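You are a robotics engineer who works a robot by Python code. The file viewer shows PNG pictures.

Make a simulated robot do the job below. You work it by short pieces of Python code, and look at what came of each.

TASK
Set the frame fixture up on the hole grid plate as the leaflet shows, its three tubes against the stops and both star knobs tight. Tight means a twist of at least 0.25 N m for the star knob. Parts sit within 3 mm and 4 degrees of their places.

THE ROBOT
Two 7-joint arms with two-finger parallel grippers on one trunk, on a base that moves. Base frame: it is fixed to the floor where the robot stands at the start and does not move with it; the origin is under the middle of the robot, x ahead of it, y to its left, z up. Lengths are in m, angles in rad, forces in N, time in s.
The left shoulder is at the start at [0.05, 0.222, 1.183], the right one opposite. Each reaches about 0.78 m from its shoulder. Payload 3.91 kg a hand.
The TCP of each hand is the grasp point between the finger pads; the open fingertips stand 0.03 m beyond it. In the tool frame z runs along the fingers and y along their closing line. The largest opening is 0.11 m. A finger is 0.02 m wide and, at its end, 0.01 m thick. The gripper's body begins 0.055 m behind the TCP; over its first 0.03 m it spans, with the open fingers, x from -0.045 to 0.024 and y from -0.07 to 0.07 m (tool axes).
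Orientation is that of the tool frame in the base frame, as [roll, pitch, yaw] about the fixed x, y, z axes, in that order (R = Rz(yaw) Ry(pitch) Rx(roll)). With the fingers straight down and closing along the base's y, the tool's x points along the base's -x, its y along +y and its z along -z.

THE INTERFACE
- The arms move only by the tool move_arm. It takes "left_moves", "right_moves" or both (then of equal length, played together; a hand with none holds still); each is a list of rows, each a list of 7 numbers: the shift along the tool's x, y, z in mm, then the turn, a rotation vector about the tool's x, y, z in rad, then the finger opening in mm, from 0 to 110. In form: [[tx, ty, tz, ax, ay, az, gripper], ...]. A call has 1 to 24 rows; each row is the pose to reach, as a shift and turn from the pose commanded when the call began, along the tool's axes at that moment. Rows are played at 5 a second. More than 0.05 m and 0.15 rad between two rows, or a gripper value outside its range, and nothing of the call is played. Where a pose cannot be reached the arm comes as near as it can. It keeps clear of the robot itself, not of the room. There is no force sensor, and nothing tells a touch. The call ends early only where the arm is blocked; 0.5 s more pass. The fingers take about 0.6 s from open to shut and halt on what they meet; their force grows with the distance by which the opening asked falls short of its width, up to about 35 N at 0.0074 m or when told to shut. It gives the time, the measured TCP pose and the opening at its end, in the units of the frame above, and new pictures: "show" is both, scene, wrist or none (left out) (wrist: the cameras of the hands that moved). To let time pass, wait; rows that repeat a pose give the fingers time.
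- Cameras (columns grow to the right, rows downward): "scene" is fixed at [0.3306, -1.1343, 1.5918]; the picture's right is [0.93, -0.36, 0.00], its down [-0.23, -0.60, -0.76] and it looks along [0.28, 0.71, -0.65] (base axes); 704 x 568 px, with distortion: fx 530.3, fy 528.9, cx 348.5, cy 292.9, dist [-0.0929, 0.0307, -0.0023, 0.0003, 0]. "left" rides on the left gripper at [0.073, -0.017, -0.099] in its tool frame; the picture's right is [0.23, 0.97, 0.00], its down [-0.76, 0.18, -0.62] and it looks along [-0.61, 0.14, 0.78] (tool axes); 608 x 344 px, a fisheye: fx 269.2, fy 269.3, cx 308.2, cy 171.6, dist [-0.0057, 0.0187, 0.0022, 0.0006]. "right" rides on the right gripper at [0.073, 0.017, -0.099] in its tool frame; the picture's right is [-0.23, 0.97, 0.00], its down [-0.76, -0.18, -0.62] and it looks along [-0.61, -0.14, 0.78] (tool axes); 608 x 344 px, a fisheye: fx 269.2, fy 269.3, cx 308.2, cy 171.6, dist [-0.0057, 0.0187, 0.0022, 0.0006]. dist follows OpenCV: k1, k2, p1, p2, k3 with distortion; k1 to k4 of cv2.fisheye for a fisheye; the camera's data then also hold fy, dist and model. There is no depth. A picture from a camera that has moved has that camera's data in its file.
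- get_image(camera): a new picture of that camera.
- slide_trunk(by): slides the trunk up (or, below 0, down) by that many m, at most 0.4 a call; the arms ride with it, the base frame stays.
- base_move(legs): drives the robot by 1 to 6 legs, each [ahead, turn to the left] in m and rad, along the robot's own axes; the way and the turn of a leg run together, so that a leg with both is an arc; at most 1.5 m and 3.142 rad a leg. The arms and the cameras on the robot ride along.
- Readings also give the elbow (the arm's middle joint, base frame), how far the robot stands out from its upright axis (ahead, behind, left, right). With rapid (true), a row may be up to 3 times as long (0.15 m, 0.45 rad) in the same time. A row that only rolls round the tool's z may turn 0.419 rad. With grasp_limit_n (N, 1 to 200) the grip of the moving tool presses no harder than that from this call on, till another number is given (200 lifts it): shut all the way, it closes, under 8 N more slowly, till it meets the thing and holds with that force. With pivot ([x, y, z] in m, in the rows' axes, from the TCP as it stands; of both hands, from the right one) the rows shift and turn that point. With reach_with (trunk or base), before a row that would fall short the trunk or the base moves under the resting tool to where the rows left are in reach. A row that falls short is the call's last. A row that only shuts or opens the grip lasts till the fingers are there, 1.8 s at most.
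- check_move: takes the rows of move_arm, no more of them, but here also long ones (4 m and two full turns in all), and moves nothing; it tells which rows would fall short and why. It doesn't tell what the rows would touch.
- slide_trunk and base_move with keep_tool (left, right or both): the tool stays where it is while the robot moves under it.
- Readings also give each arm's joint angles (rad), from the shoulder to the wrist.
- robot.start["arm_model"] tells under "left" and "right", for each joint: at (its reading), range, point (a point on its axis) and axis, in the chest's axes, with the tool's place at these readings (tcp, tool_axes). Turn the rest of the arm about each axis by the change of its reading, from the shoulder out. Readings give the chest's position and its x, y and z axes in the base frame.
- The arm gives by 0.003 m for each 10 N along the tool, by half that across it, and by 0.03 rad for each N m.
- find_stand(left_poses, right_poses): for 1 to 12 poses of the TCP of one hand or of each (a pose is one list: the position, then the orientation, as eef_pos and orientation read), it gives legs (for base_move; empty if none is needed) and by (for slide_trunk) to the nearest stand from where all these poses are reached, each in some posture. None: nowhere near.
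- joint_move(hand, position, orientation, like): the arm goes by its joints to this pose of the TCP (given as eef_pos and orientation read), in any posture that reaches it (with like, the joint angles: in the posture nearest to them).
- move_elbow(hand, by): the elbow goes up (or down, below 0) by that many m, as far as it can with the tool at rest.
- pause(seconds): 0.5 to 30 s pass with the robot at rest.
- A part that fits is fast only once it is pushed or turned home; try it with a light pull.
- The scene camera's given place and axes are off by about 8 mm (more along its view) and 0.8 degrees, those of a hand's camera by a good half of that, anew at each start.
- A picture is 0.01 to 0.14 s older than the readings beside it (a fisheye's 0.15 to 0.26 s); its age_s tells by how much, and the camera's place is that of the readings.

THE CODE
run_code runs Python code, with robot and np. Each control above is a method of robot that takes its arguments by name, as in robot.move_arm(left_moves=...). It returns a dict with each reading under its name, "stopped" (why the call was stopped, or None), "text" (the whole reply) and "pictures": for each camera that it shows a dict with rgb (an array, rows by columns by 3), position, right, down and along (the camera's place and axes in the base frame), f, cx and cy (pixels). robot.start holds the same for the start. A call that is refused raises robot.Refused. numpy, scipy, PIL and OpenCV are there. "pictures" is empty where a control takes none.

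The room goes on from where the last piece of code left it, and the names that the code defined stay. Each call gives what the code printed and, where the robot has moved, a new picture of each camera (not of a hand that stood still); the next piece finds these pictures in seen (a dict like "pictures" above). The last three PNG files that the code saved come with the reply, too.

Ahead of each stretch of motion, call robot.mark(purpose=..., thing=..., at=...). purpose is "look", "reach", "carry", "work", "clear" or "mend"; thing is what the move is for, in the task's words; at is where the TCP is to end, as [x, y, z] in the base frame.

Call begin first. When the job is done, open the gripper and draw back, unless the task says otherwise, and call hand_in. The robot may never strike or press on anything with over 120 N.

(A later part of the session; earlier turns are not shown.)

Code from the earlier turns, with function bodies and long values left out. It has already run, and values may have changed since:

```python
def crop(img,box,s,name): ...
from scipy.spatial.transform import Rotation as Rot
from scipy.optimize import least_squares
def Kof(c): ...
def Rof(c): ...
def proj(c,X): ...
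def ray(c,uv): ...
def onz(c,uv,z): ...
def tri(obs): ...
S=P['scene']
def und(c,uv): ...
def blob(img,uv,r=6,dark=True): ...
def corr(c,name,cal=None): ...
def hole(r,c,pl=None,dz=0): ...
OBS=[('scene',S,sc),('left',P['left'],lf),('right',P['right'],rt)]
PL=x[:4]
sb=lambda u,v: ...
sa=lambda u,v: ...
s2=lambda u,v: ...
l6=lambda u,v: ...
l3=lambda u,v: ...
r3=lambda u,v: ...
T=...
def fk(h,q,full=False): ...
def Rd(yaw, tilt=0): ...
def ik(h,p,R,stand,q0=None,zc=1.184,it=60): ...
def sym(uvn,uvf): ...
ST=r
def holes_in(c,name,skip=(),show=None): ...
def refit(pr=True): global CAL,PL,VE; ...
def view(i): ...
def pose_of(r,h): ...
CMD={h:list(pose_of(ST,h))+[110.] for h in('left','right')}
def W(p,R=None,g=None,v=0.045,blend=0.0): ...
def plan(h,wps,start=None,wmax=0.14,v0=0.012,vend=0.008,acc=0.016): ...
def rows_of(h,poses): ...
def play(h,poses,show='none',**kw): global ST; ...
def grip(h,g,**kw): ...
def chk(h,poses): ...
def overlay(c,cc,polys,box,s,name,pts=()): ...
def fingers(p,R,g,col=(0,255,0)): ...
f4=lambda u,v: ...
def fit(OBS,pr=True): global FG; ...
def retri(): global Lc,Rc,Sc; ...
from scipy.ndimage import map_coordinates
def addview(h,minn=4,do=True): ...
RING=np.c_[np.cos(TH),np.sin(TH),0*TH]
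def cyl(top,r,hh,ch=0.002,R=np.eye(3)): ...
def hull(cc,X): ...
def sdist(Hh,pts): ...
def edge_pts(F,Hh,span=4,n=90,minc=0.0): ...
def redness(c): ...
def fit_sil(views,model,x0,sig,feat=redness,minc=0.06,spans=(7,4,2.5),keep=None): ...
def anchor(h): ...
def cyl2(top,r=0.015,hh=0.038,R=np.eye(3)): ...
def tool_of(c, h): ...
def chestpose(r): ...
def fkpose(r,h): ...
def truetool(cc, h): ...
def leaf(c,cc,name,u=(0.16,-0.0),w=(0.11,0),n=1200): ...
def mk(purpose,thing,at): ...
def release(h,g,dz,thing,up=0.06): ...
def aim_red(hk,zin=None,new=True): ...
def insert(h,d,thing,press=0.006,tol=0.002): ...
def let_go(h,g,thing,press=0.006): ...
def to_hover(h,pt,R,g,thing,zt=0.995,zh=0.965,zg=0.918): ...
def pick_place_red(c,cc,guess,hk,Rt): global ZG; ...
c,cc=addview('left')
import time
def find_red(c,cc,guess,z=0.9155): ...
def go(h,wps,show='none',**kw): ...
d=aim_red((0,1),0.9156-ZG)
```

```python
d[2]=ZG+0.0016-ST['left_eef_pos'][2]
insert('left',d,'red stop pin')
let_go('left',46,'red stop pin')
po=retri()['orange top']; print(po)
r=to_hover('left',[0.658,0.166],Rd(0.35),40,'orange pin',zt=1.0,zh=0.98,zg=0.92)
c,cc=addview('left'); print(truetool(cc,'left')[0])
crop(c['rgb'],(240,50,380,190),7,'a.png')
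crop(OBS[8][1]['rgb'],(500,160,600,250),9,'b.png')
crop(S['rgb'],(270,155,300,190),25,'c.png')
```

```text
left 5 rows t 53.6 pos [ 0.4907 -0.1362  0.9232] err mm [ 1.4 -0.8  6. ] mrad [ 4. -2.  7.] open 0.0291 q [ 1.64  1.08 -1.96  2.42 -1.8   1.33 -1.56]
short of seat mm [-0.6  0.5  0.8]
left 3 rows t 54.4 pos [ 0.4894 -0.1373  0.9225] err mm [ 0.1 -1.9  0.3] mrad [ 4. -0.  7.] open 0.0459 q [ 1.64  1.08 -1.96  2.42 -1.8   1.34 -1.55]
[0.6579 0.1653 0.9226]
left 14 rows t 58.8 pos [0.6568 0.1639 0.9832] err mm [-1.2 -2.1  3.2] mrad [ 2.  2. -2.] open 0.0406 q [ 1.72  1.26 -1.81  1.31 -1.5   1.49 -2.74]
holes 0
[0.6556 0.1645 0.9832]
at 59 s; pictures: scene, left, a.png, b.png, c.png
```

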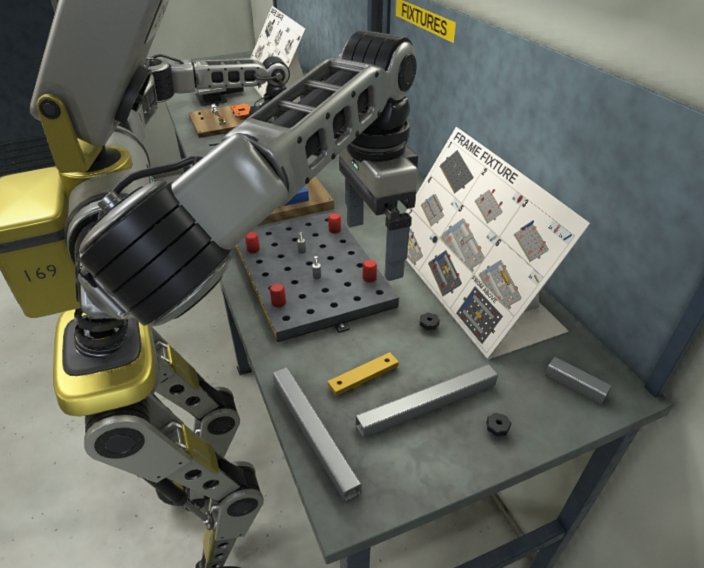

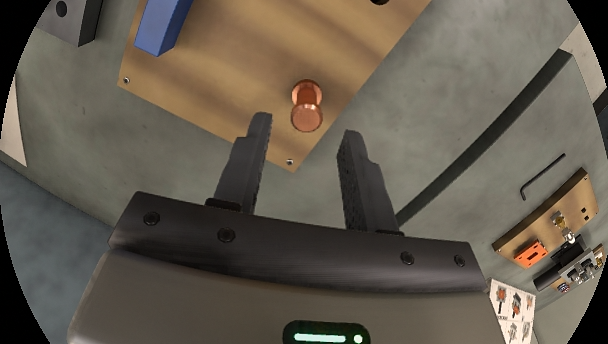

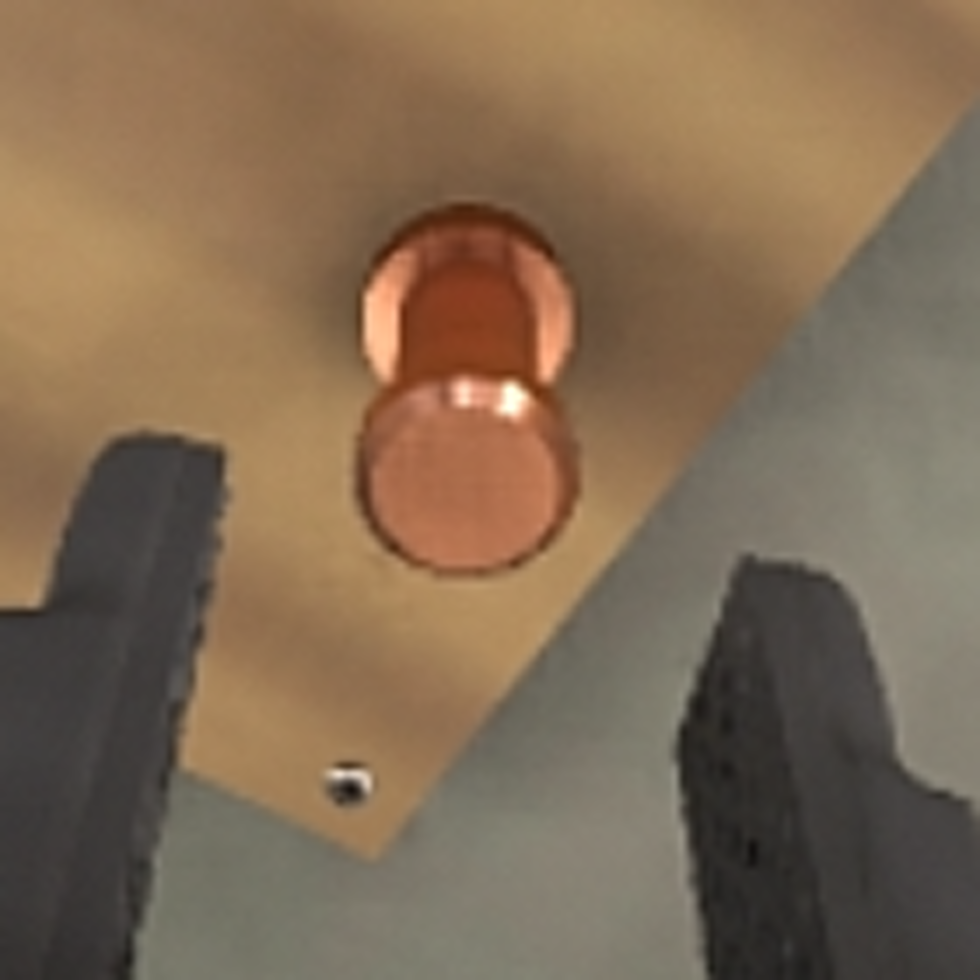

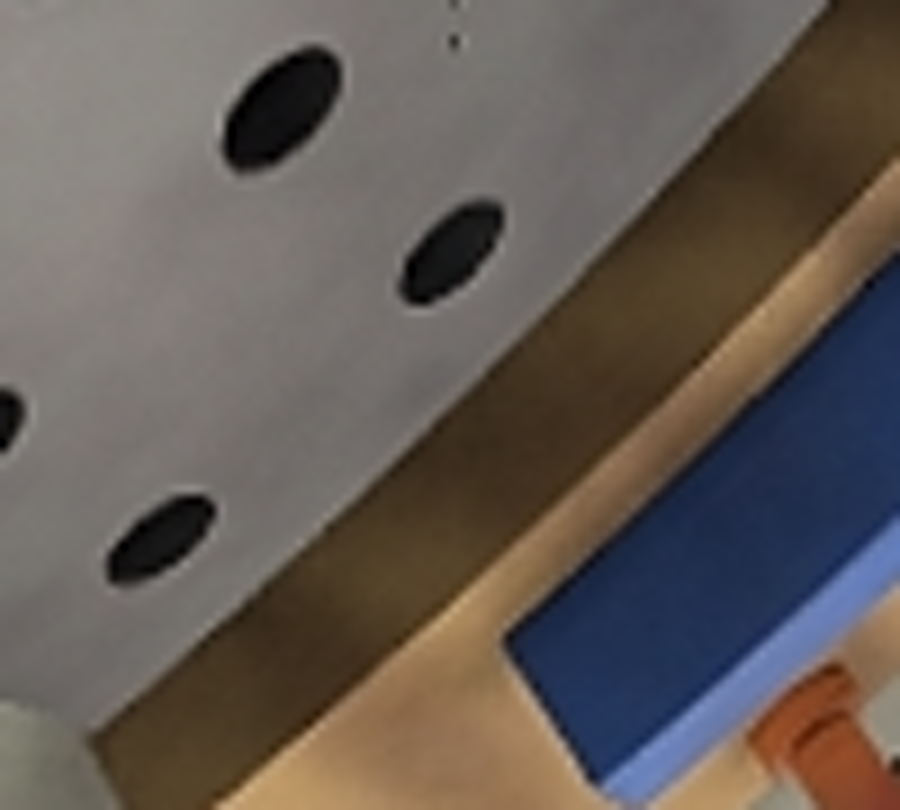

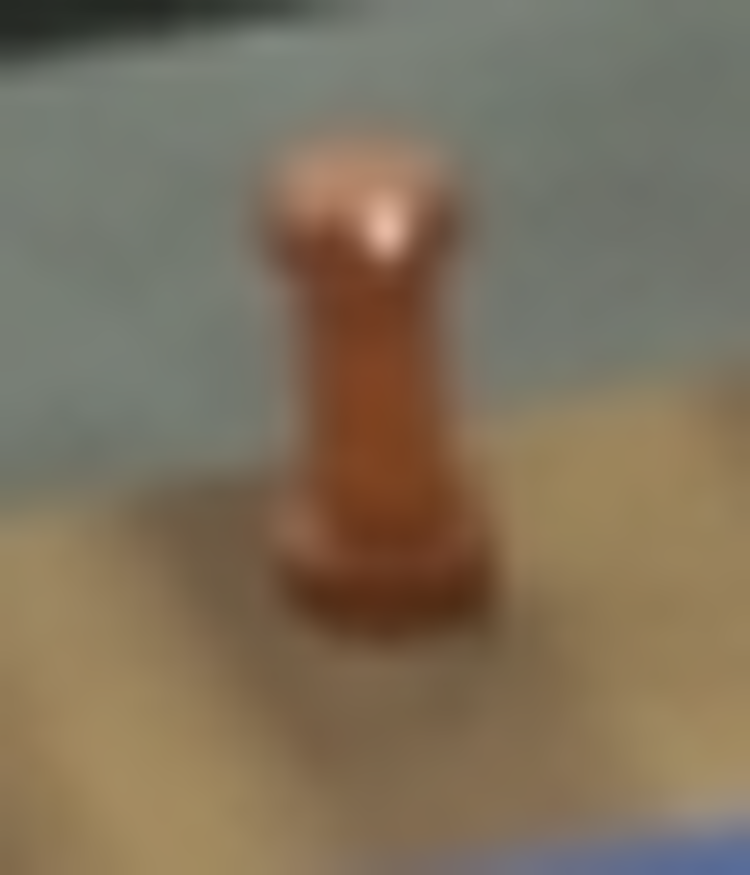

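```python
def circ_fit(cc,pts,z):
    X=onz(cc,pts,z)[:,:2]; A=np.c_[2*X,np.ones(len(X))]; s=np.linalg.lstsq(A,(X**2).sum(1),rcond=None)[0]
    return s[:2],np.sqrt(s[2]+s[:2]@s[:2])
cv=lambda pts,o,s:(np.array(pts,float)+.5)/s-.5+o
top=cv([(372,487),(566,487),(468,572),(468,406),(400,428),(537,428),(398,548),(540,546)],(240,50),7)
col=cv([(363,315),(576,315),(470,222),(392,250),(547,250),(380,372),(560,368)],(240,50),7)
for z in(0.922,0.924,0.926): print('top',z,circ_fit(cc,top,z))
for z in(0.880,0.882): print('collar',z,circ_fit(cc,col,z))
print(truetool(cc,'left')[0])
print(tri([(cc,top[:2].mean(0))]+T['orange top']))
```

```text
top 0.922 (array([0.6599, 0.1681]), np.float64(0.009464080681956614))
top 0.924 (array([0.659 , 0.1676]), np.float64(0.009349084264344082))
top 0.926 (array([0.6582, 0.167 ]), np.float64(0.009234087846737134))
collar 0.88 (array([0.6593, 0.1676]), np.float64(0.01250708540081342))
collar 0.882 (array([0.6586, 0.1672]), np.float64(0.012386008765074646))
[0.6556 0.1645 0.9832]
(array([0.6591, 0.1671, 0.9214]), [array([-0.7, -1.5]), array([0.3, 0.6]), array([ 0.1, -0.1]), array([0.9, 0.5])])
at 59 s; pictures: none, as the robot has not moved
```

```python
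p,R=truetool(cc,'left'); q=CMD['left'][0]+np.array([0.659,0.1675,0.9185])-p
go('left',[W(q+[0,0,0.04],v=0.02),W(q,v=0.015)])
grip('left',0); assert 0.015<ST['left_opening']<0.025
ZG=ST['left_eef_pos'][2]; VG=robot.get_image(camera='left')['pictures']['left']
H_=hole(2,6); mk('carry','orange pin',H_+[0,0,0.044]); hov=np.array([H_[0],H_[1],0.958])
r=go('left',[W(q+[0,0,0.028],v=0.012),W(q+[0,0,0.1],v=0.035,blend=0.02),W(hov+[0,0,0.06],Rd(0.35),blend=0.03),W(hov,v=0.02)],show='both')
c,cc=addview('left'); Sc=view(0)
crop(VG['rgb'],(240,60,380,200),7,'c.png')
overlay(c,cc,[(H_+RING*0.008,(255,255,0))],(240,60,380,200),7,'a.png')
u=proj(Sc,H_)[0].round().astype(int)
overlay(r['pictures']['scene'],Sc,[(H_+RING*0.008+[0,0,k],(255,255,0)) for k in(0,0.022)],(u[0]-25,u[1]-45,u[0]+25,u[1]+15),14,'b.png')
```

```text
left 5 rows t 60.1 pos [0.6608 0.167  0.9164] err mm [-0.6 -2.   1.1] mrad [ 1.  4. -2.] open 0.0406 q [ 1.56  1.22 -1.84  1.24 -1.48  1.31 -2.77]
left 1 rows t 60.6 pos [0.6607 0.1671 0.9166] err mm [-0.7 -1.9  1.3] mrad [ 2.  2. 10.] open 0.0209 q [ 1.56  1.22 -1.84  1.24 -1.48  1.31 -2.76]
left 22 rows t 65.2 pos [ 0.5967 -0.3857  0.9569] err mm [ 2.5 -1.4 -1.1] mrad [1. 4. 9.] open 0.0209 q [ 1.64  0.12 -1.76  1.62 -1.51  1.38 -1.29]
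holes 11
cost 140.75301560768605 sd [0.0006 0.0003 0.0013 0.0006] finger [0.0094 0.0004 0.0298] [ 0.5  0.4  0.2 -1.6  0.7 -0.2 -0.4  0.6 -0.4  0.4  0.4 -0.7  0.1 -0.2  0.   1.4]
PL [ 0.593  -0.2344  0.8754  0.0105] 
L [ 0.0029 -0.0022 -0.0084 -0.0039  0.0012 -0.001 ] 
R [ 0.0089  0.0029  0.0072  0.0014  0.0039 -0.004 ] 
S [ 0.0003  0.0089  0.0104 -0.0007  0.0048  0.014 ]
last views (mm, mrad)
 [[ 0.6 -0.6  0.3  0.5  1.1  1. ]
 [-0.7  1.1 -1.9 -1.4  0.5 -0.5]
 [ 0.1  0.5 -1.1 -0.1 -1.7  0.6]
 [ 0.7  2.  -1.  -2.6  2.1  0.6]]
at 65 s; pictures: scene, left, c.png, a.png, b.png
```

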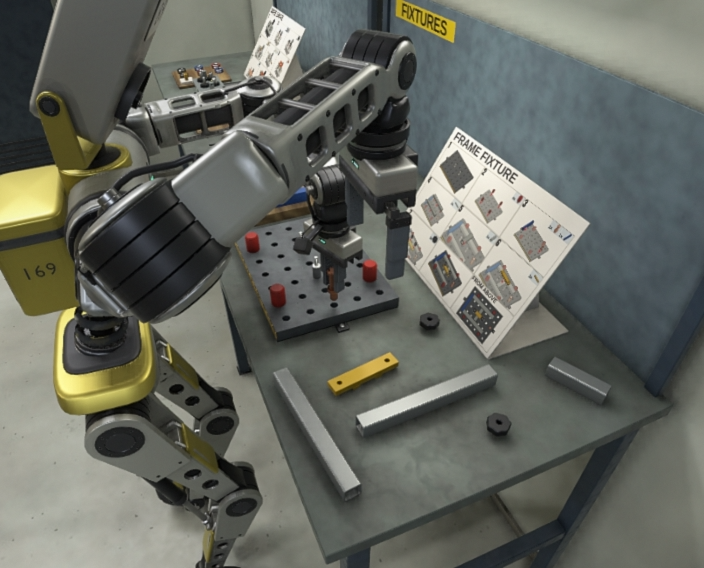

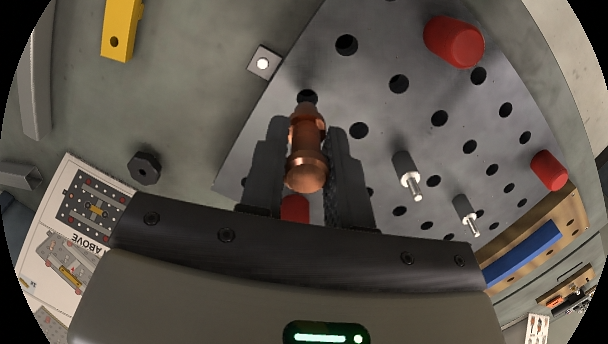

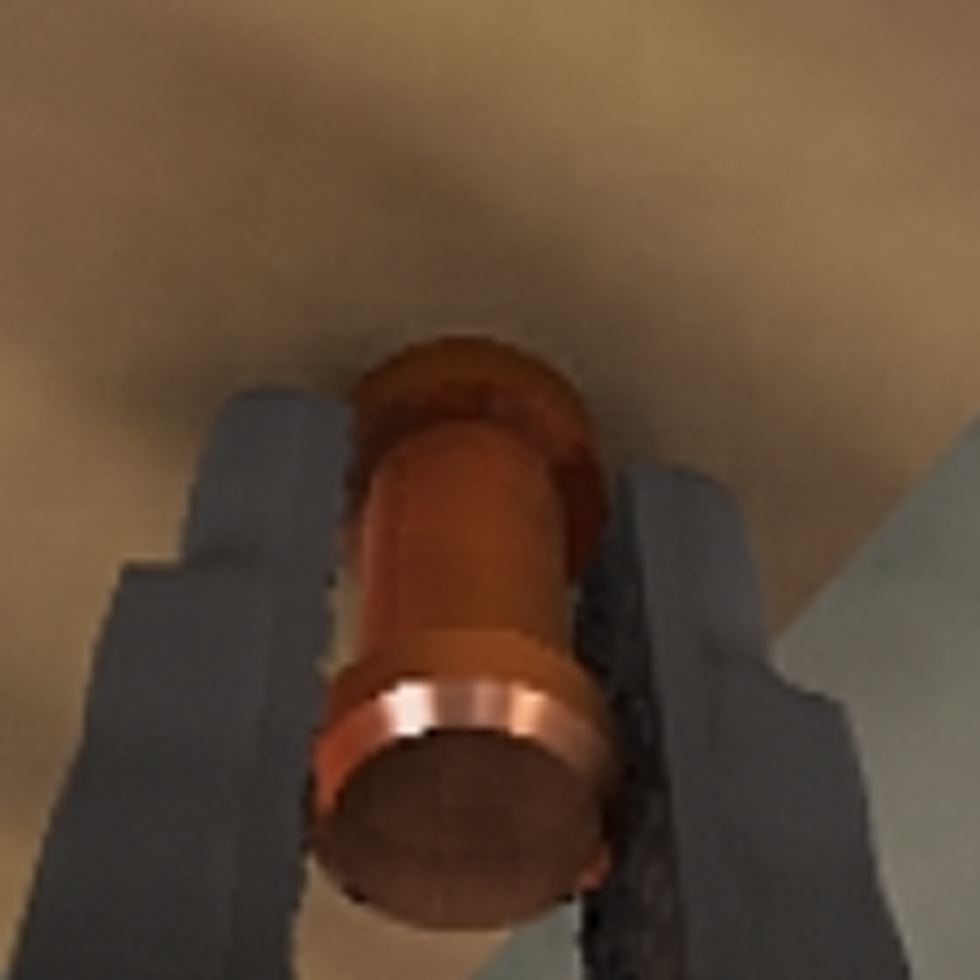

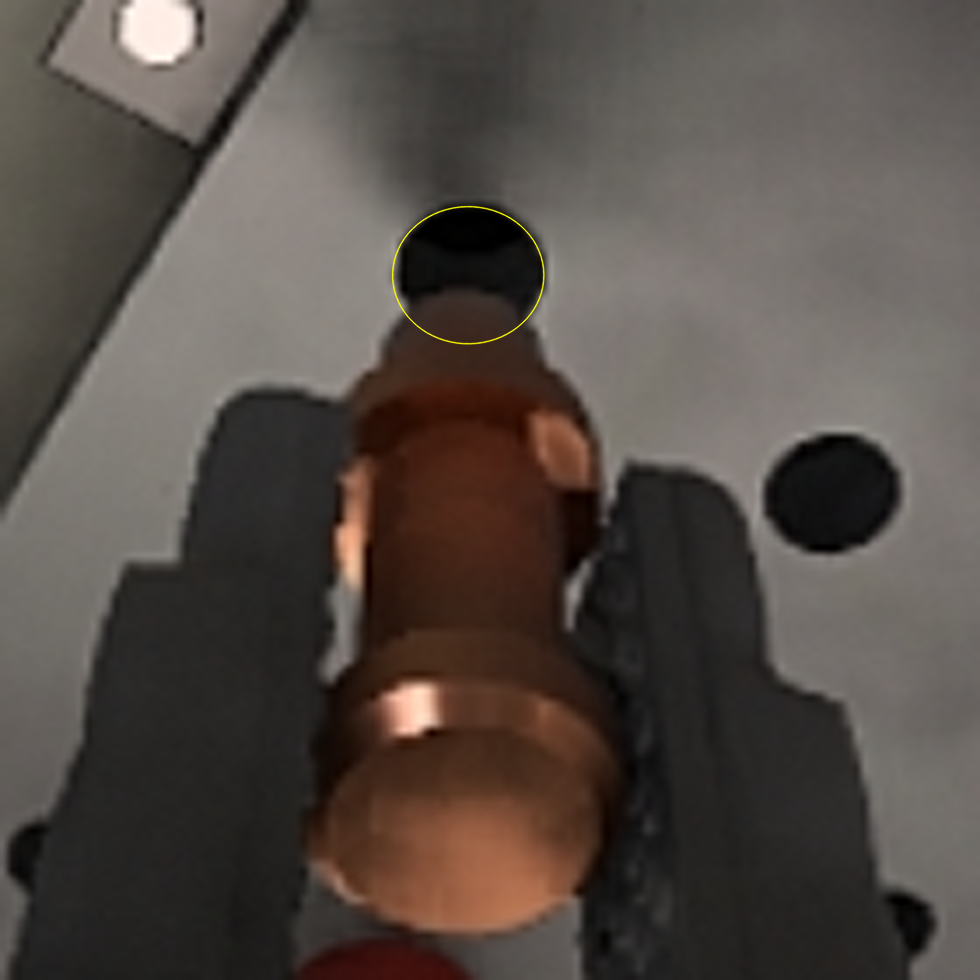

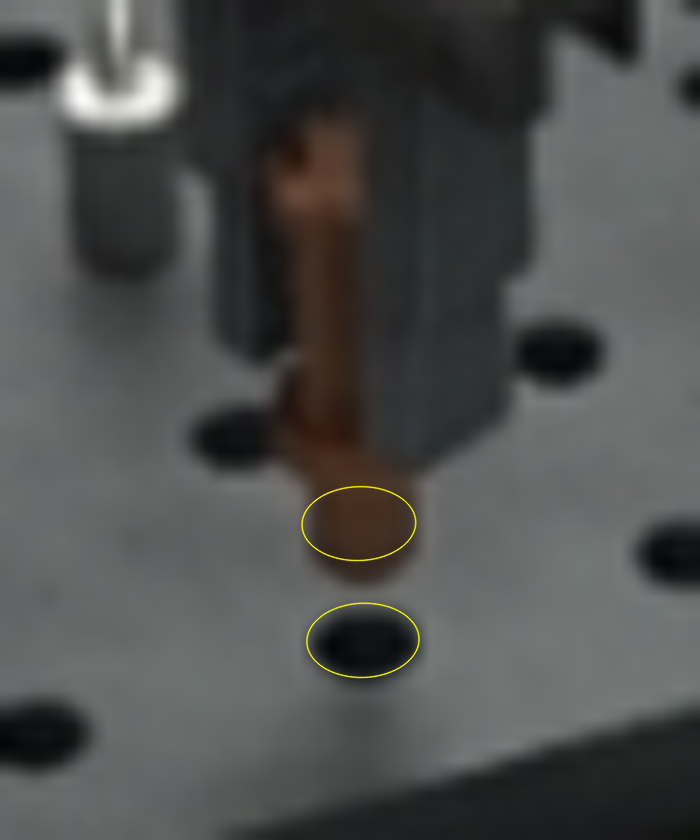

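```python
p,R=truetool(cc,'left'); zb=p[2]-(ZG-0.8753)
arc=cv([(468,336),(420,345),(380,368),(355,395),(520,346),(560,373),(583,405)],(240,60),7)
X=onz(cc,arc,zb)[:,:2]; s=least_squares(lambda x:np.linalg.norm(X-x,axis=1)-0.0125,p[:2]); print('collar',s.x-p[:2],s.fun,circ_fit(cc,arc,zb))
top=cv([(328,835),(603,828),(465,727),(468,935),(370,755),(562,752)],(240,60),7); t=circ_fit(cc,top,zb+0.0487); print('top',t[0]-p[:2],t[1])
d=np.r_[H_[:2]-s.x,ZG+0.0016-ST['left_eef_pos'][2]]; print(d)
```

```text
collar [-0.0002  0.0006] [ 0.0004  0.0002 -0.0002 -0.0005  0.0003 -0.0001 -0.0006] (array([ 0.5931, -0.3851]), np.float64(0.010872828617702375))
top [0.     0.0008] 0.009141681676527647
[-0.0006 -0.0002 -0.0387]
at 65 s; pictures: none, as the robot has not moved
```

```python
insert('left',d,'orange pin')
let_go('left',40,'orange pin')
TP=retri(); fc=np.mean([TP['fence '+k] for k in 'abcd'],0); print(fc)
r=to_hover('left',fc,Rd(0.012),46,'blue fence',zt=1.0,zh=0.965,zg=0.914)
c,cc=addview('left'); print(truetool(cc,'left')[0])
crop(c['rgb'],(200,0,420,230),5,'a.png')
```

```text
left 6 rows t 66.7 pos [ 0.5945 -0.3841  0.9176] err mm [0.9 0.4 4.3] mrad [5. 2. 8.] open 0.0209 q [ 1.57  0.11 -1.82  1.59 -1.57  1.33 -1.29]
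short of seat mm [-1.6  1.8 -0.6]
left 3 rows t 67.6 pos [ 0.5961 -0.3855  0.9193] err mm [ 2.5 -1.   1. ] mrad [ 2. -4.  8.] open 0.0401 q [ 1.57  0.11 -1.82  1.6  -1.58  1.33 -1.28]
[0.6014 0.0367 0.9007]
left 16 rows t 71.1 pos [0.5999 0.0355 0.9638] err mm [-1.5 -1.2 -1.2] mrad [ 1. -1.  6.] open 0.0458 q [ 1.66  1.35 -1.78  1.89 -1.59  1.44 -2.58]
holes 11
cost 146.24835019262952 sd [0.0006 0.0003 0.0013 0.0006] finger [0.0094 0.0004 0.0298] [ 0.6  0.4  0.3 -1.6  0.7 -0.2 -0.3  0.6 -0.4  0.5  0.4 -0.7  0.1 -0.3  0.   1.4]
PL [ 0.593  -0.2344  0.8755  0.0103] 
L [ 0.0029 -0.0022 -0.0085 -0.0038  0.0008 -0.0009] 
R [ 0.0089  0.0029  0.0071  0.0015  0.0037 -0.0038] 
S [ 0.0001  0.0089  0.0103 -0.0007  0.005   0.0142]
last views (mm, mrad)
 [[-0.7  1.1 -1.9 -1.5  0.6 -0.4]
 [ 0.1  0.6 -1.  -0.2 -1.5  0.7]
 [ 0.7  2.  -1.  -2.6  2.1  0.7]
 [ 0.  -0.4 -0.6  1.  -1.4 -0.4]]
[0.5983 0.0364 0.9651]
at 71 s; pictures: scene, left, a.png
```

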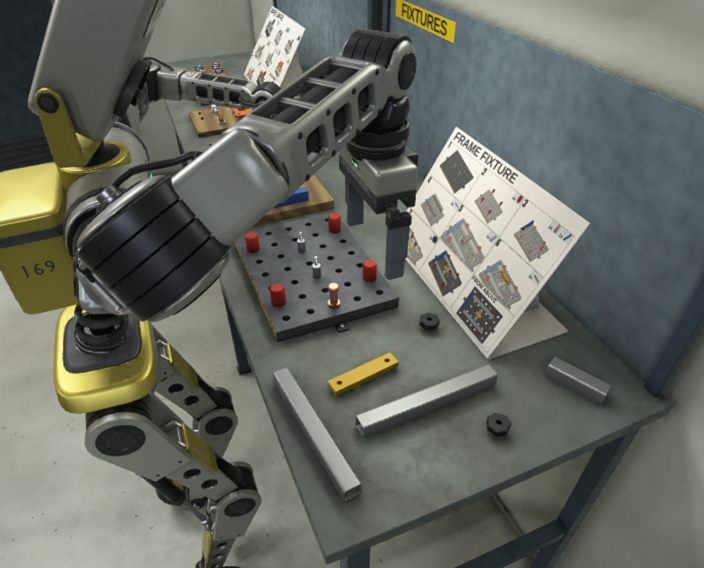

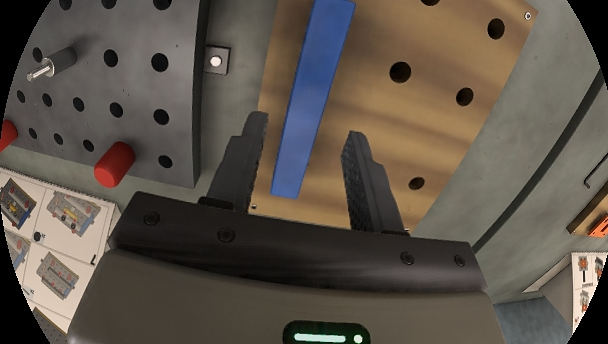

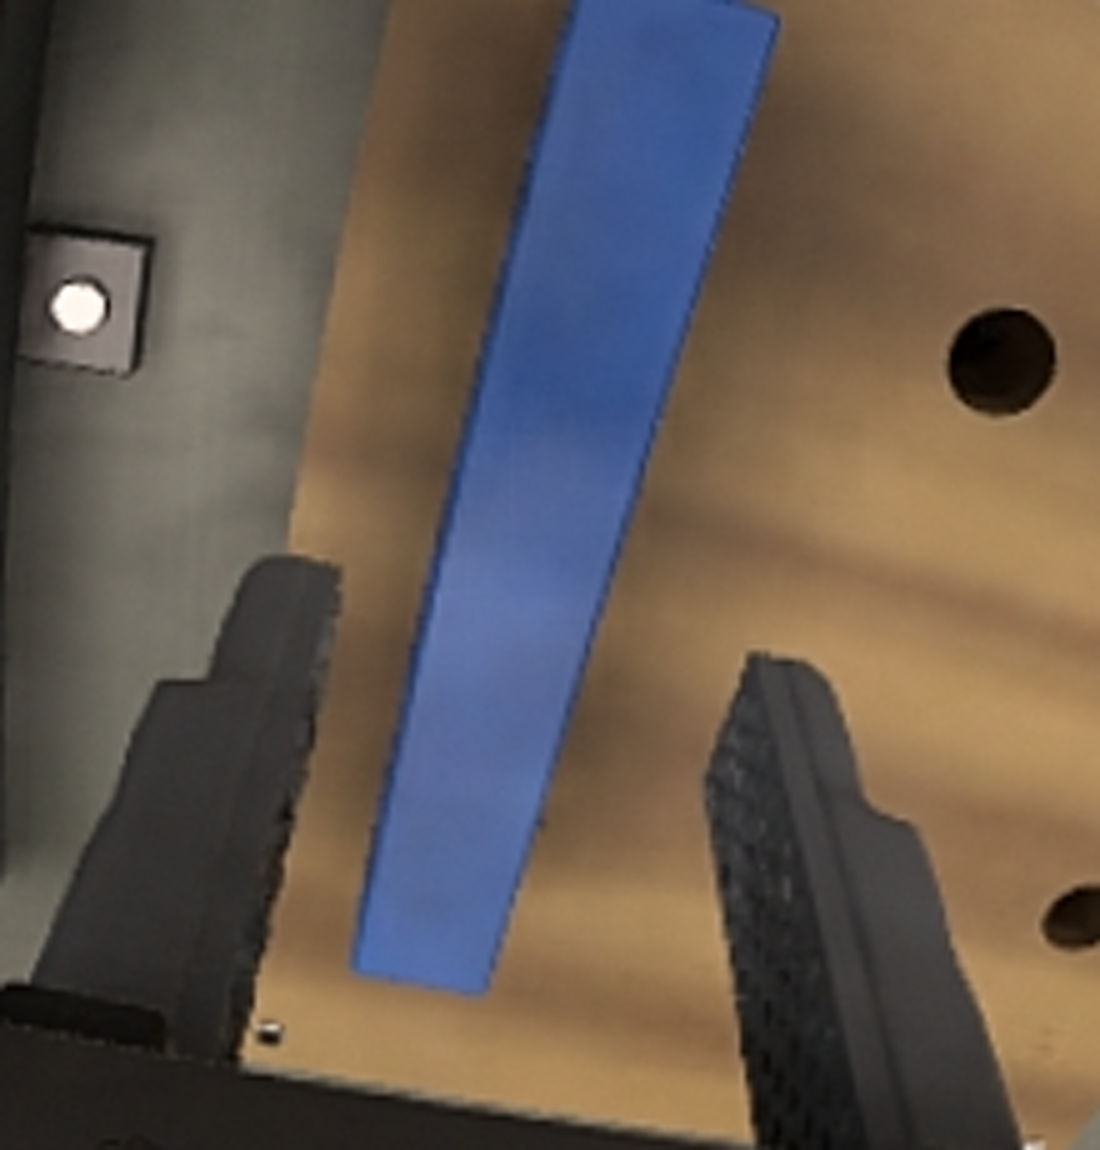

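```python
def blueness(c):
    I=c['rgb'].astype(float); return (I[...,2]-I[...,0])/(I[...,2]+I[...,0]+10)
def box_v(x):
    # x: cx, cy, ztop, yaw, length, width, height
    R=Rot.from_euler('z',x[3]).as_matrix()
    return np.array([[a*x[4]/2,b*x[5]/2,-k*x[6]] for a in(-1,1) for b in(-1,1) for k in(0,1)])@R.T+x[:3]
BE=[(i,j) for i in range(8) for j in range(i+1,8) if bin(i^j).count('1')==1]
def sil_edges(V,o):
    out=[]
    for i,j in BE:
        n=np.cross(V[i]-o,V[j]-o); s=(V-o)@n/np.linalg.norm(n); s=np.delete(s,[i,j])
        if (s>=0).all() or (s<=0).all(): out.append((i,j))
    return out
def fit_box(views,x0,sig,feat,minc=0.05,spans=(5,3,2),signed=True,ok=None):
    x=np.array(x0,float); x0=x.copy(); sig=np.array(sig)
    for sp in spans:
        E=[]; V=box_v(x)
        for c,cc in views:
            F=feat(c); Hh,Ww=F.shape; cen=V.mean(0)
            for i,j in sil_edges(V,cc['position']):
                L=np.linalg.norm(proj(cc,V[i])-proj(cc,V[j])); m=int(np.clip(L/2,3,40)); t=np.linspace(.12,.88,m) if L<40 else np.linspace(.04,.96,m)
                X=V[i]+t[:,None]*(V[j]-V[i]); nn=np.cross(V[i]-cc['position'],V[j]-cc['position']); nn/=np.linalg.norm(nn)
                if (cen-cc['position'])@nn>0: nn=-nn
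                U=proj(cc,X); Tn=proj(cc,X+(V[j]-V[i])*1e-3)-U; Nn=np.c_[Tn[:,1],-Tn[:,0]]; Nn/=np.linalg.norm(Nn,axis=1)[:,None]
                Nn*=np.sign(((proj(cc,X+nn*1e-4)-U)*Nn).sum(1))[:,None]; a=np.arange(-sp,sp+.01,.1); pts=[]
                for q,n2 in zip(U,Nn):
                    if not(3<q[0]<Ww-4 and 3<q[1]<Hh-4) or (ok and not ok(c,q)): continue
                    u=q+a[:,None]*n2; f=map_coordinates(F,[u[:,1],u[:,0]],order=3,prefilter=False,mode='nearest'); g=-np.gradient(f,.1)
                    if not signed: g=np.abs(g)
                    k=g.argmax()
                    if 3<k<len(a)-4 and g[k]>minc: pts.append(u[k])
                if pts: E.append((cc,i,j,ray(cc,pts)))
        def f(x):
            V=box_v(x); out=[]
            for cc,i,j,rs in E:
                nn=np.cross(V[i]-cc['position'],V[j]-cc['position']); out.append(rs@nn/np.linalg.norm(nn)*cc['f']/0.4)
            return np.concatenate(out+[(x-x0)/sig])
        s=least_squares(f,x,x_scale=0.001,loss='soft_l1'); x=s.x
    return x,np.median(np.abs(s.fun))*.4,len(s.fun)
def box_lines(x,col=(0,255,0)):
    V=box_v(x); return [(np.linspace(V[i],V[j],20),col) for i,j in BE]
vs=[(OBS[i][1],view(i)) for i in(0,1,3,9,len(OBS)-1)]
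x0=[0.6014,0.0367,0.902,0.02,0.16,0.025,0.026]
FB,e,n=fit_box(vs,x0,[.005,.005,.003,.03,.005,.003,.003],blueness); print(FB,e,n)
print(fit_box(vs[-1:],FB,[.005,.005,1e-5,.03,1e-5,.003,1e-5],blueness))
p,R=truetool(cc,'left'); print(p,Rot.from_matrix(R@Rd(0).T).as_rotvec())
overlay(c,cc,box_lines(FB),(200,0,420,230),5,'a.png')
overlay(*vs[3],box_lines(FB),(440,10,608,200),5,'b.png')
```

```text
[0.6003 0.036  0.9033 0.0093 0.1584 0.0235 0.0283] 0.1990917972422384 500
(array([0.6007, 0.0359, 0.9033, 0.0092, 0.1584, 0.0236, 0.0283]), np.float64(0.09865693196468797), 110)
[0.5983 0.0364 0.9651] [ 0.0006 -0.0001  0.0167]
at 71 s; pictures: a.png, b.png
```

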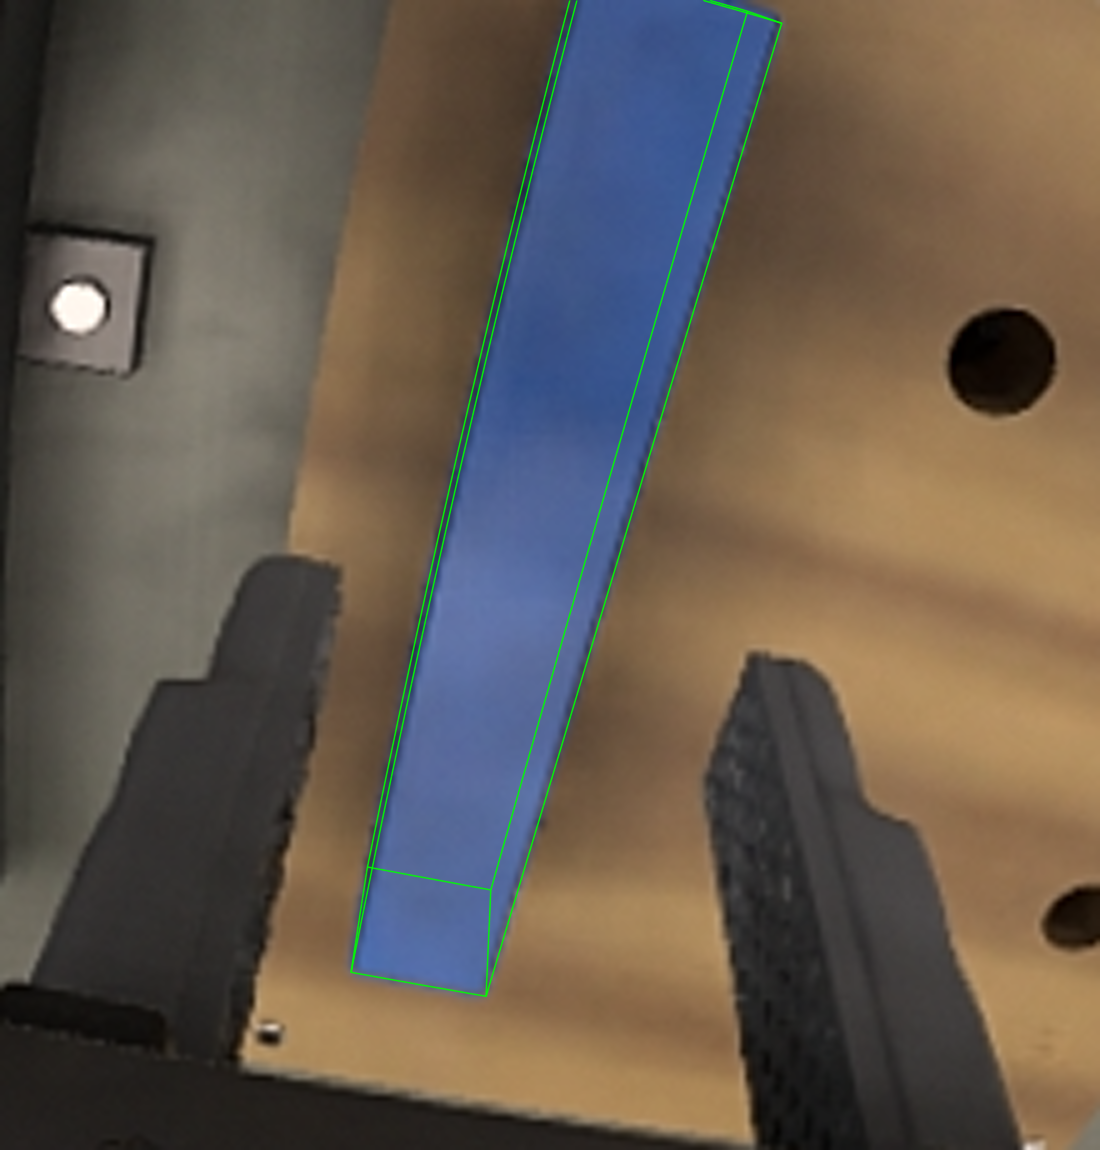

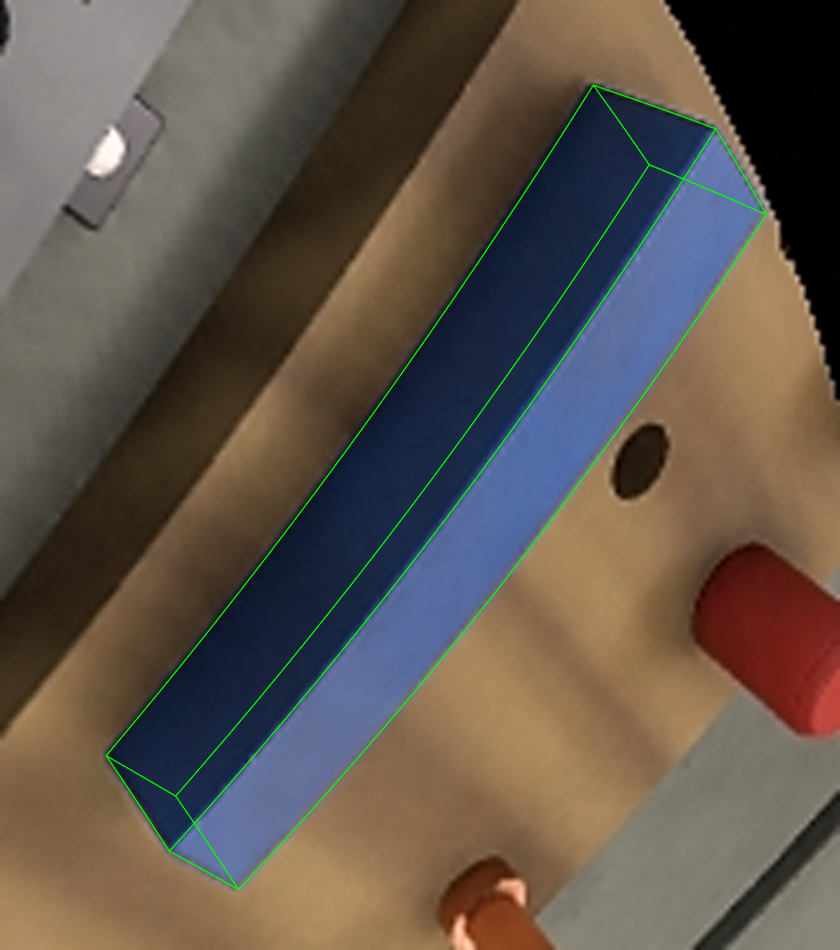

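```python
q=CMD['left'][0]+np.array([0.6005,0.036,0.9145])-p; Rf=Rd(0.005)
go('left',[W(q+[0,0,0.03],Rf,g=42,v=0.02),W(q,v=0.015)])
grip('left',0); assert 0.019<ST['left_opening']<0.028
ZG=ST['left_eef_pos'][2]; VG=robot.get_image(camera='left')['pictures']['left']; GPf=pose_of(ST,'left')
H_=hole(2,0); mk('carry','blue fence',H_+[0,0,0.04]); hov=q+np.r_[H_[:2]-[0.6005,0.036],0.038]
r=go('left',[W(q+[0,0,0.028],v=0.01),W(q+[0,0,0.06],v=0.025,blend=0.015),W(hov+[0,0,0.022],v=0.035,blend=0.015),W(hov,v=0.015)],show='both')
c,cc=addview('left'); Sc=view(0); p,R=truetool(cc,'left'); print(p)
F2,e,n=fit_box([(c,cc)],np.r_[p[:2],p[2]+FB[2]-ZG,FB[3:]],[.005,.005,1e-4,.03,1e-5,.003,1e-5],blueness); print(F2,e,n,'off',F2[:2]-H_[:2],F2[3]-PL[3])
overlay(c,cc,box_lines(F2)+[(hole(k,0)+RING*0.008,(255,255,0)) for k in range(5)],(160,0,600,240),3,'a.png')
u=proj(Sc,H_)[0].round().astype(int)
overlay(r['pictures']['scene'],Sc,[(hole(k,0)+RING*0.008,(255,255,0)) for k in range(5)],(u[0]-60,u[1]-50,u[0]+60,u[1]+20),9,'b.png')
```

```text
left 4 rows t 72.3 pos [0.6024 0.0383 0.9133] err mm [-1.2  2.  -1.1] mrad [ 2. -2.  4.] open 0.0418 q [ 1.54  1.32 -1.82  1.84 -1.66  1.31 -2.59]
left 1 rows t 72.9 pos [0.6012 0.0371 0.9137] err mm [-2.4  0.8 -0.7] mrad [-0. -2.  4.] open 0.0237 q [ 1.54  1.32 -1.82  1.84 -1.66  1.31 -2.59]
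left 11 rows t 75.4 pos [ 0.5943 -0.0827  0.9518] err mm [-0.2  1.4 -0.6] mrad [ 2. -1.  4.] open 0.0239 q [ 1.67  1.1  -1.83  2.04 -1.61  1.4  -2.18]
holes 12
cost 158.0146235681001 sd [0.0006 0.0003 0.0013 0.0006] finger [0.0095 0.0006 0.0299] [ 0.5  0.5  0.2 -1.6  0.6 -0.2 -0.4  0.6 -0.3  0.4  0.5 -0.7  0.1 -0.3  0.1  1.4]
PL [ 0.5927 -0.2346  0.8759  0.0102] 
L [ 0.003  -0.0021 -0.0091 -0.0036  0.0008 -0.001 ] 
R [ 0.0089  0.003   0.0066  0.0015  0.0035 -0.0038] 
S [-0.0002  0.0087  0.0098 -0.0007  0.0051  0.0143]
last views (mm, mrad)
 [[ 0.   0.6 -1.  -0.2 -1.6  0.8]
 [ 0.7  2.  -1.1 -2.7  2.1  0.8]
 [-0.1 -0.4 -0.7  1.  -1.5 -0.3]
 [ 1.2 -0.1  0.5  0.6  1.4 -1.2]]
[ 0.5928 -0.0827  0.9538]
[ 0.5927 -0.0819  0.9434  0.0117  0.1584  0.0224  0.0283] 0.14752360258586897 70 off [0.0013 0.0025] 0.0015376729054762932
at 75 s; pictures: scene, left, a.png, b.png
```

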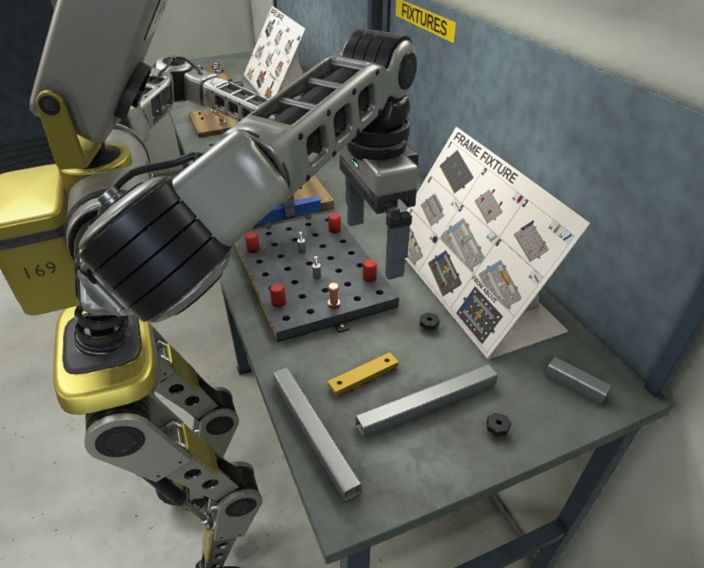

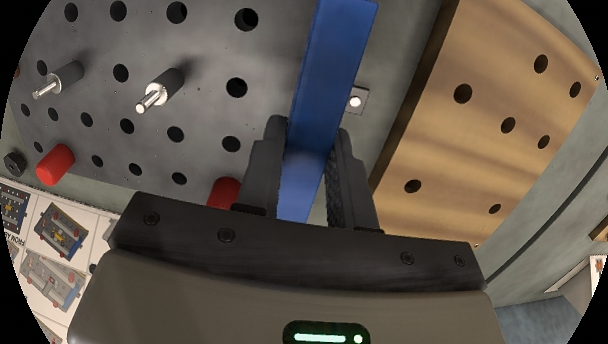

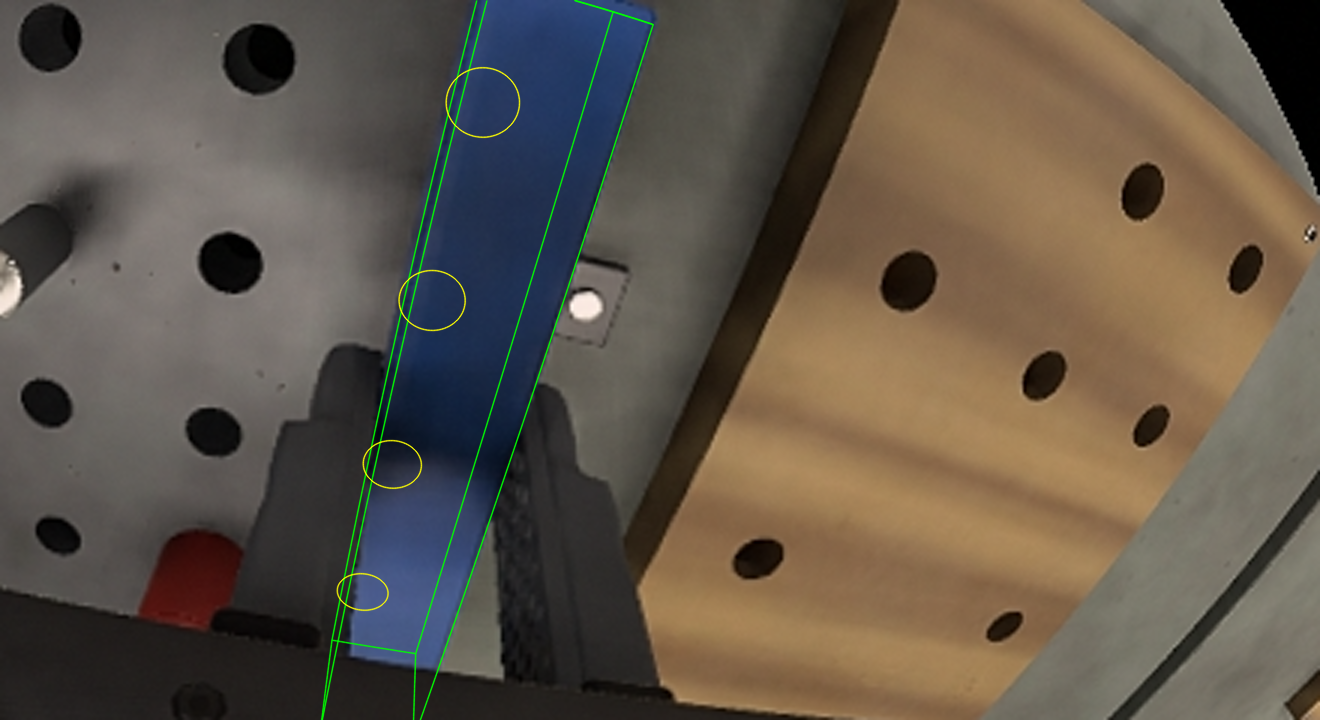

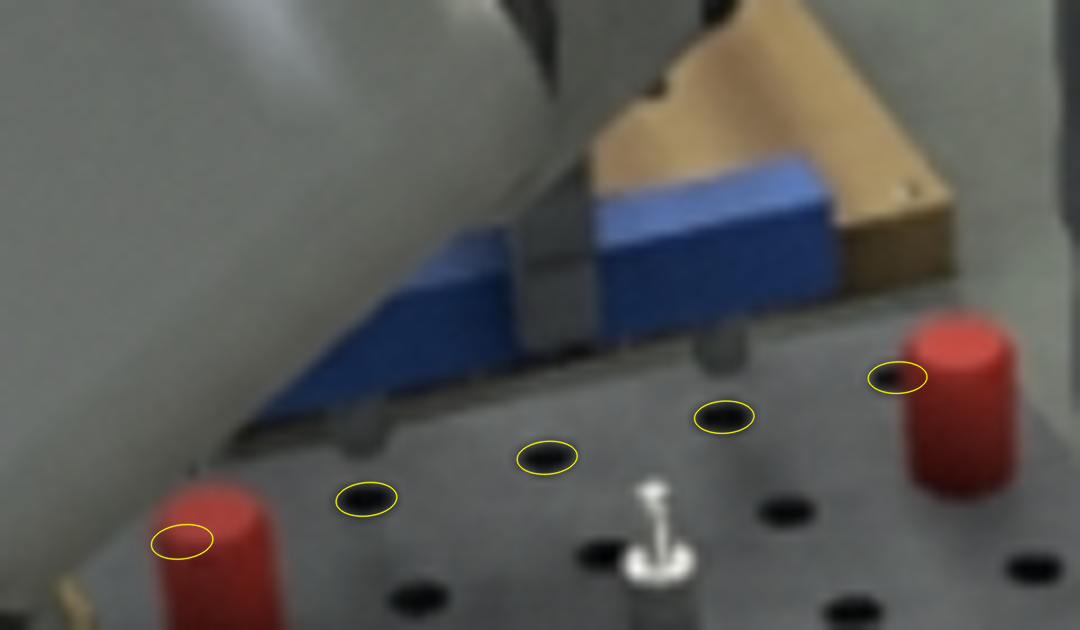

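```python
th=onz(cc,cv([(908,281),(758,558)],(160,0),3),0.8753); print(th,th.mean(0))
print('by reading',np.array(ST['left_eef_pos'])-GPf[0]+[0.6005,0.036,0]-H_)
d=np.array([-0.0013,-0.0023,ZG+0.0012-ST['left_eef_pos'][2]])
insert('left',d,'blue fence',press=0.007)
c,cc=addview('left'); p,R=truetool(cc,'left'); print(p)
crop(robot.get_image(camera='scene')['pictures']['scene']['rgb'],(u[0]-60,u[1]-50,u[0]+60,u[1]+20),9,'b.png')
```

```text
[[0.5495 0.0346 0.8753]
 [0.649  0.0356 0.8753]] [0.5992 0.0351 0.8753]
by reading [ 0.0022  0.0006 -0.8374]
left 6 rows t 76.9 pos [ 0.593  -0.0857  0.9171] err mm [-0.2  0.7  8.6] mrad [ 7. -1.  4.] open 0.0239 q [ 1.58  1.07 -1.86  2.02 -1.69  1.32 -2.16]
short of seat mm [-0.  -0.7  2.2]
Traceback (most recent call last):
  File "code38", line 5, in <module>
    insert('left',d,'blue fence',press=0.007)
    ~~~~~~^^^^^^^^^^^^^^^^^^^^^^^^^^^^^^^^^^^
  File "code26", line 6, in insert
    assert (m1-m0-d)[2]<tol,'not seated'
           ^^^^^^^^^^^^^^^^
AssertionError: not seated
at 77 s; pictures: scene, left
```

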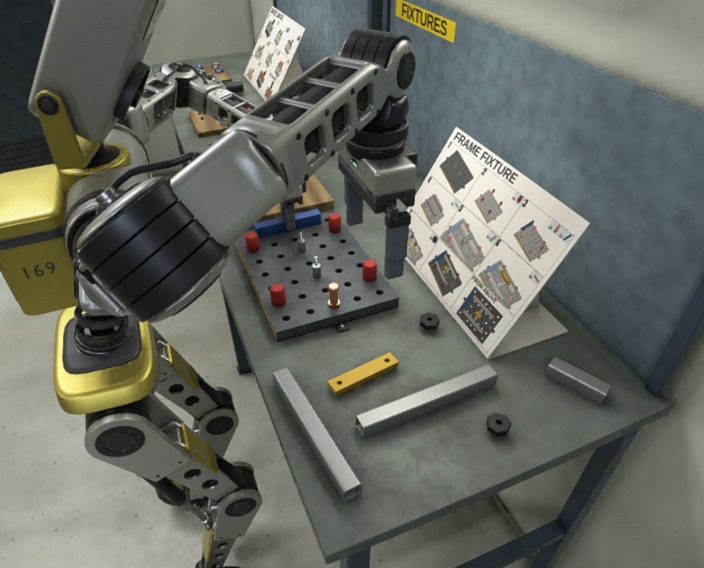

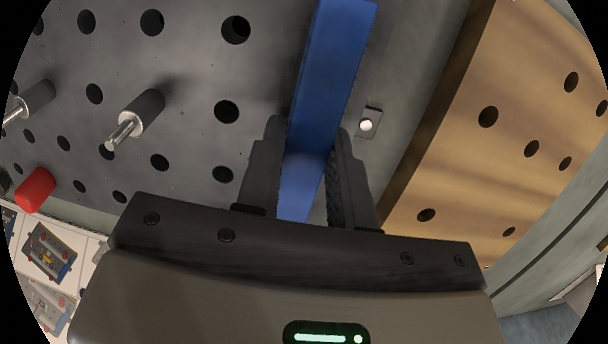

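```python
c,cc=addview('left'); p,R=truetool(cc,'left'); print(p,'plate',PL[2]); Sc=view(0)
cs=robot.get_image(camera='scene')['pictures']['scene']
H_=hole(2,0); xs=np.r_[H_[:2],PL[2]+FB[6],PL[3],FB[4:]]
F3,e,n=fit_box([(cs,Sc)],xs,[.002,.0003,.005,.003,1e-5,1e-5,1e-5],blueness,spans=(2.5,2)); print(F3-xs,e,n)
F0,e,n=fit_box([(S,Sc)],FB,[.002,.0003,.005,.003,1e-5,1e-5,1e-5],blueness,spans=(2.5,2)); print('same fit on the tray',F0-FB,e,n)
overlay(cs,Sc,box_lines(xs),(u[0]-60,u[1]-50,u[0]+60,u[1]+20),9,'b.png')
crop(cs['rgb'],(u[0]-60,u[1]-50,u[0]+60,u[1]+20),9,'c.png')
overlay(c,cc,box_lines(xs),(200,0,420,240),4,'a.png')
print(np.abs(VG['rgb'][:60,290:390].astype(float)-c['rgb'][:60,290:390]).mean())
```

```text
holes 9
cost 161.77983884174753 sd [0.0006 0.0003 0.0013 0.0006] finger [0.0094 0.0005 0.0298] [ 0.5  0.4  0.2 -1.6  0.7 -0.2 -0.4  0.6 -0.3  0.4  0.4 -0.7  0.1 -0.3  0.1  1.4]
PL [ 0.5928 -0.2345  0.8757  0.0102] 
L [ 0.003  -0.0021 -0.0088 -0.0035  0.0009 -0.001 ] 
R [ 0.0089  0.0029  0.0068  0.0015  0.0037 -0.0038] 
S [-0.      0.0088  0.0101 -0.0007  0.005   0.0142]
last views (mm, mrad)
 [[ 0.7  2.  -1.1 -2.7  2.2  0.8]
 [-0.  -0.4 -0.7  1.  -1.6 -0.3]
 [ 1.3 -0.1  0.4  0.6  1.4 -1.2]
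 [-0.7  0.1  0.4  0.1  0.  -0.2]]
[ 0.5922 -0.0853  0.9158] plate 0.8757318487959739
[-0.001  -0.0001  0.0023  0.002   0.      0.      0.    ] 0.41350434208269465 74
same fit on the tray [-0.0005  0.0001  0.0006 -0.0017 -0.     -0.     -0.    ] 0.19332590747577694 81
17.0265
at 77 s; pictures: b.png, c.png, a.png
```

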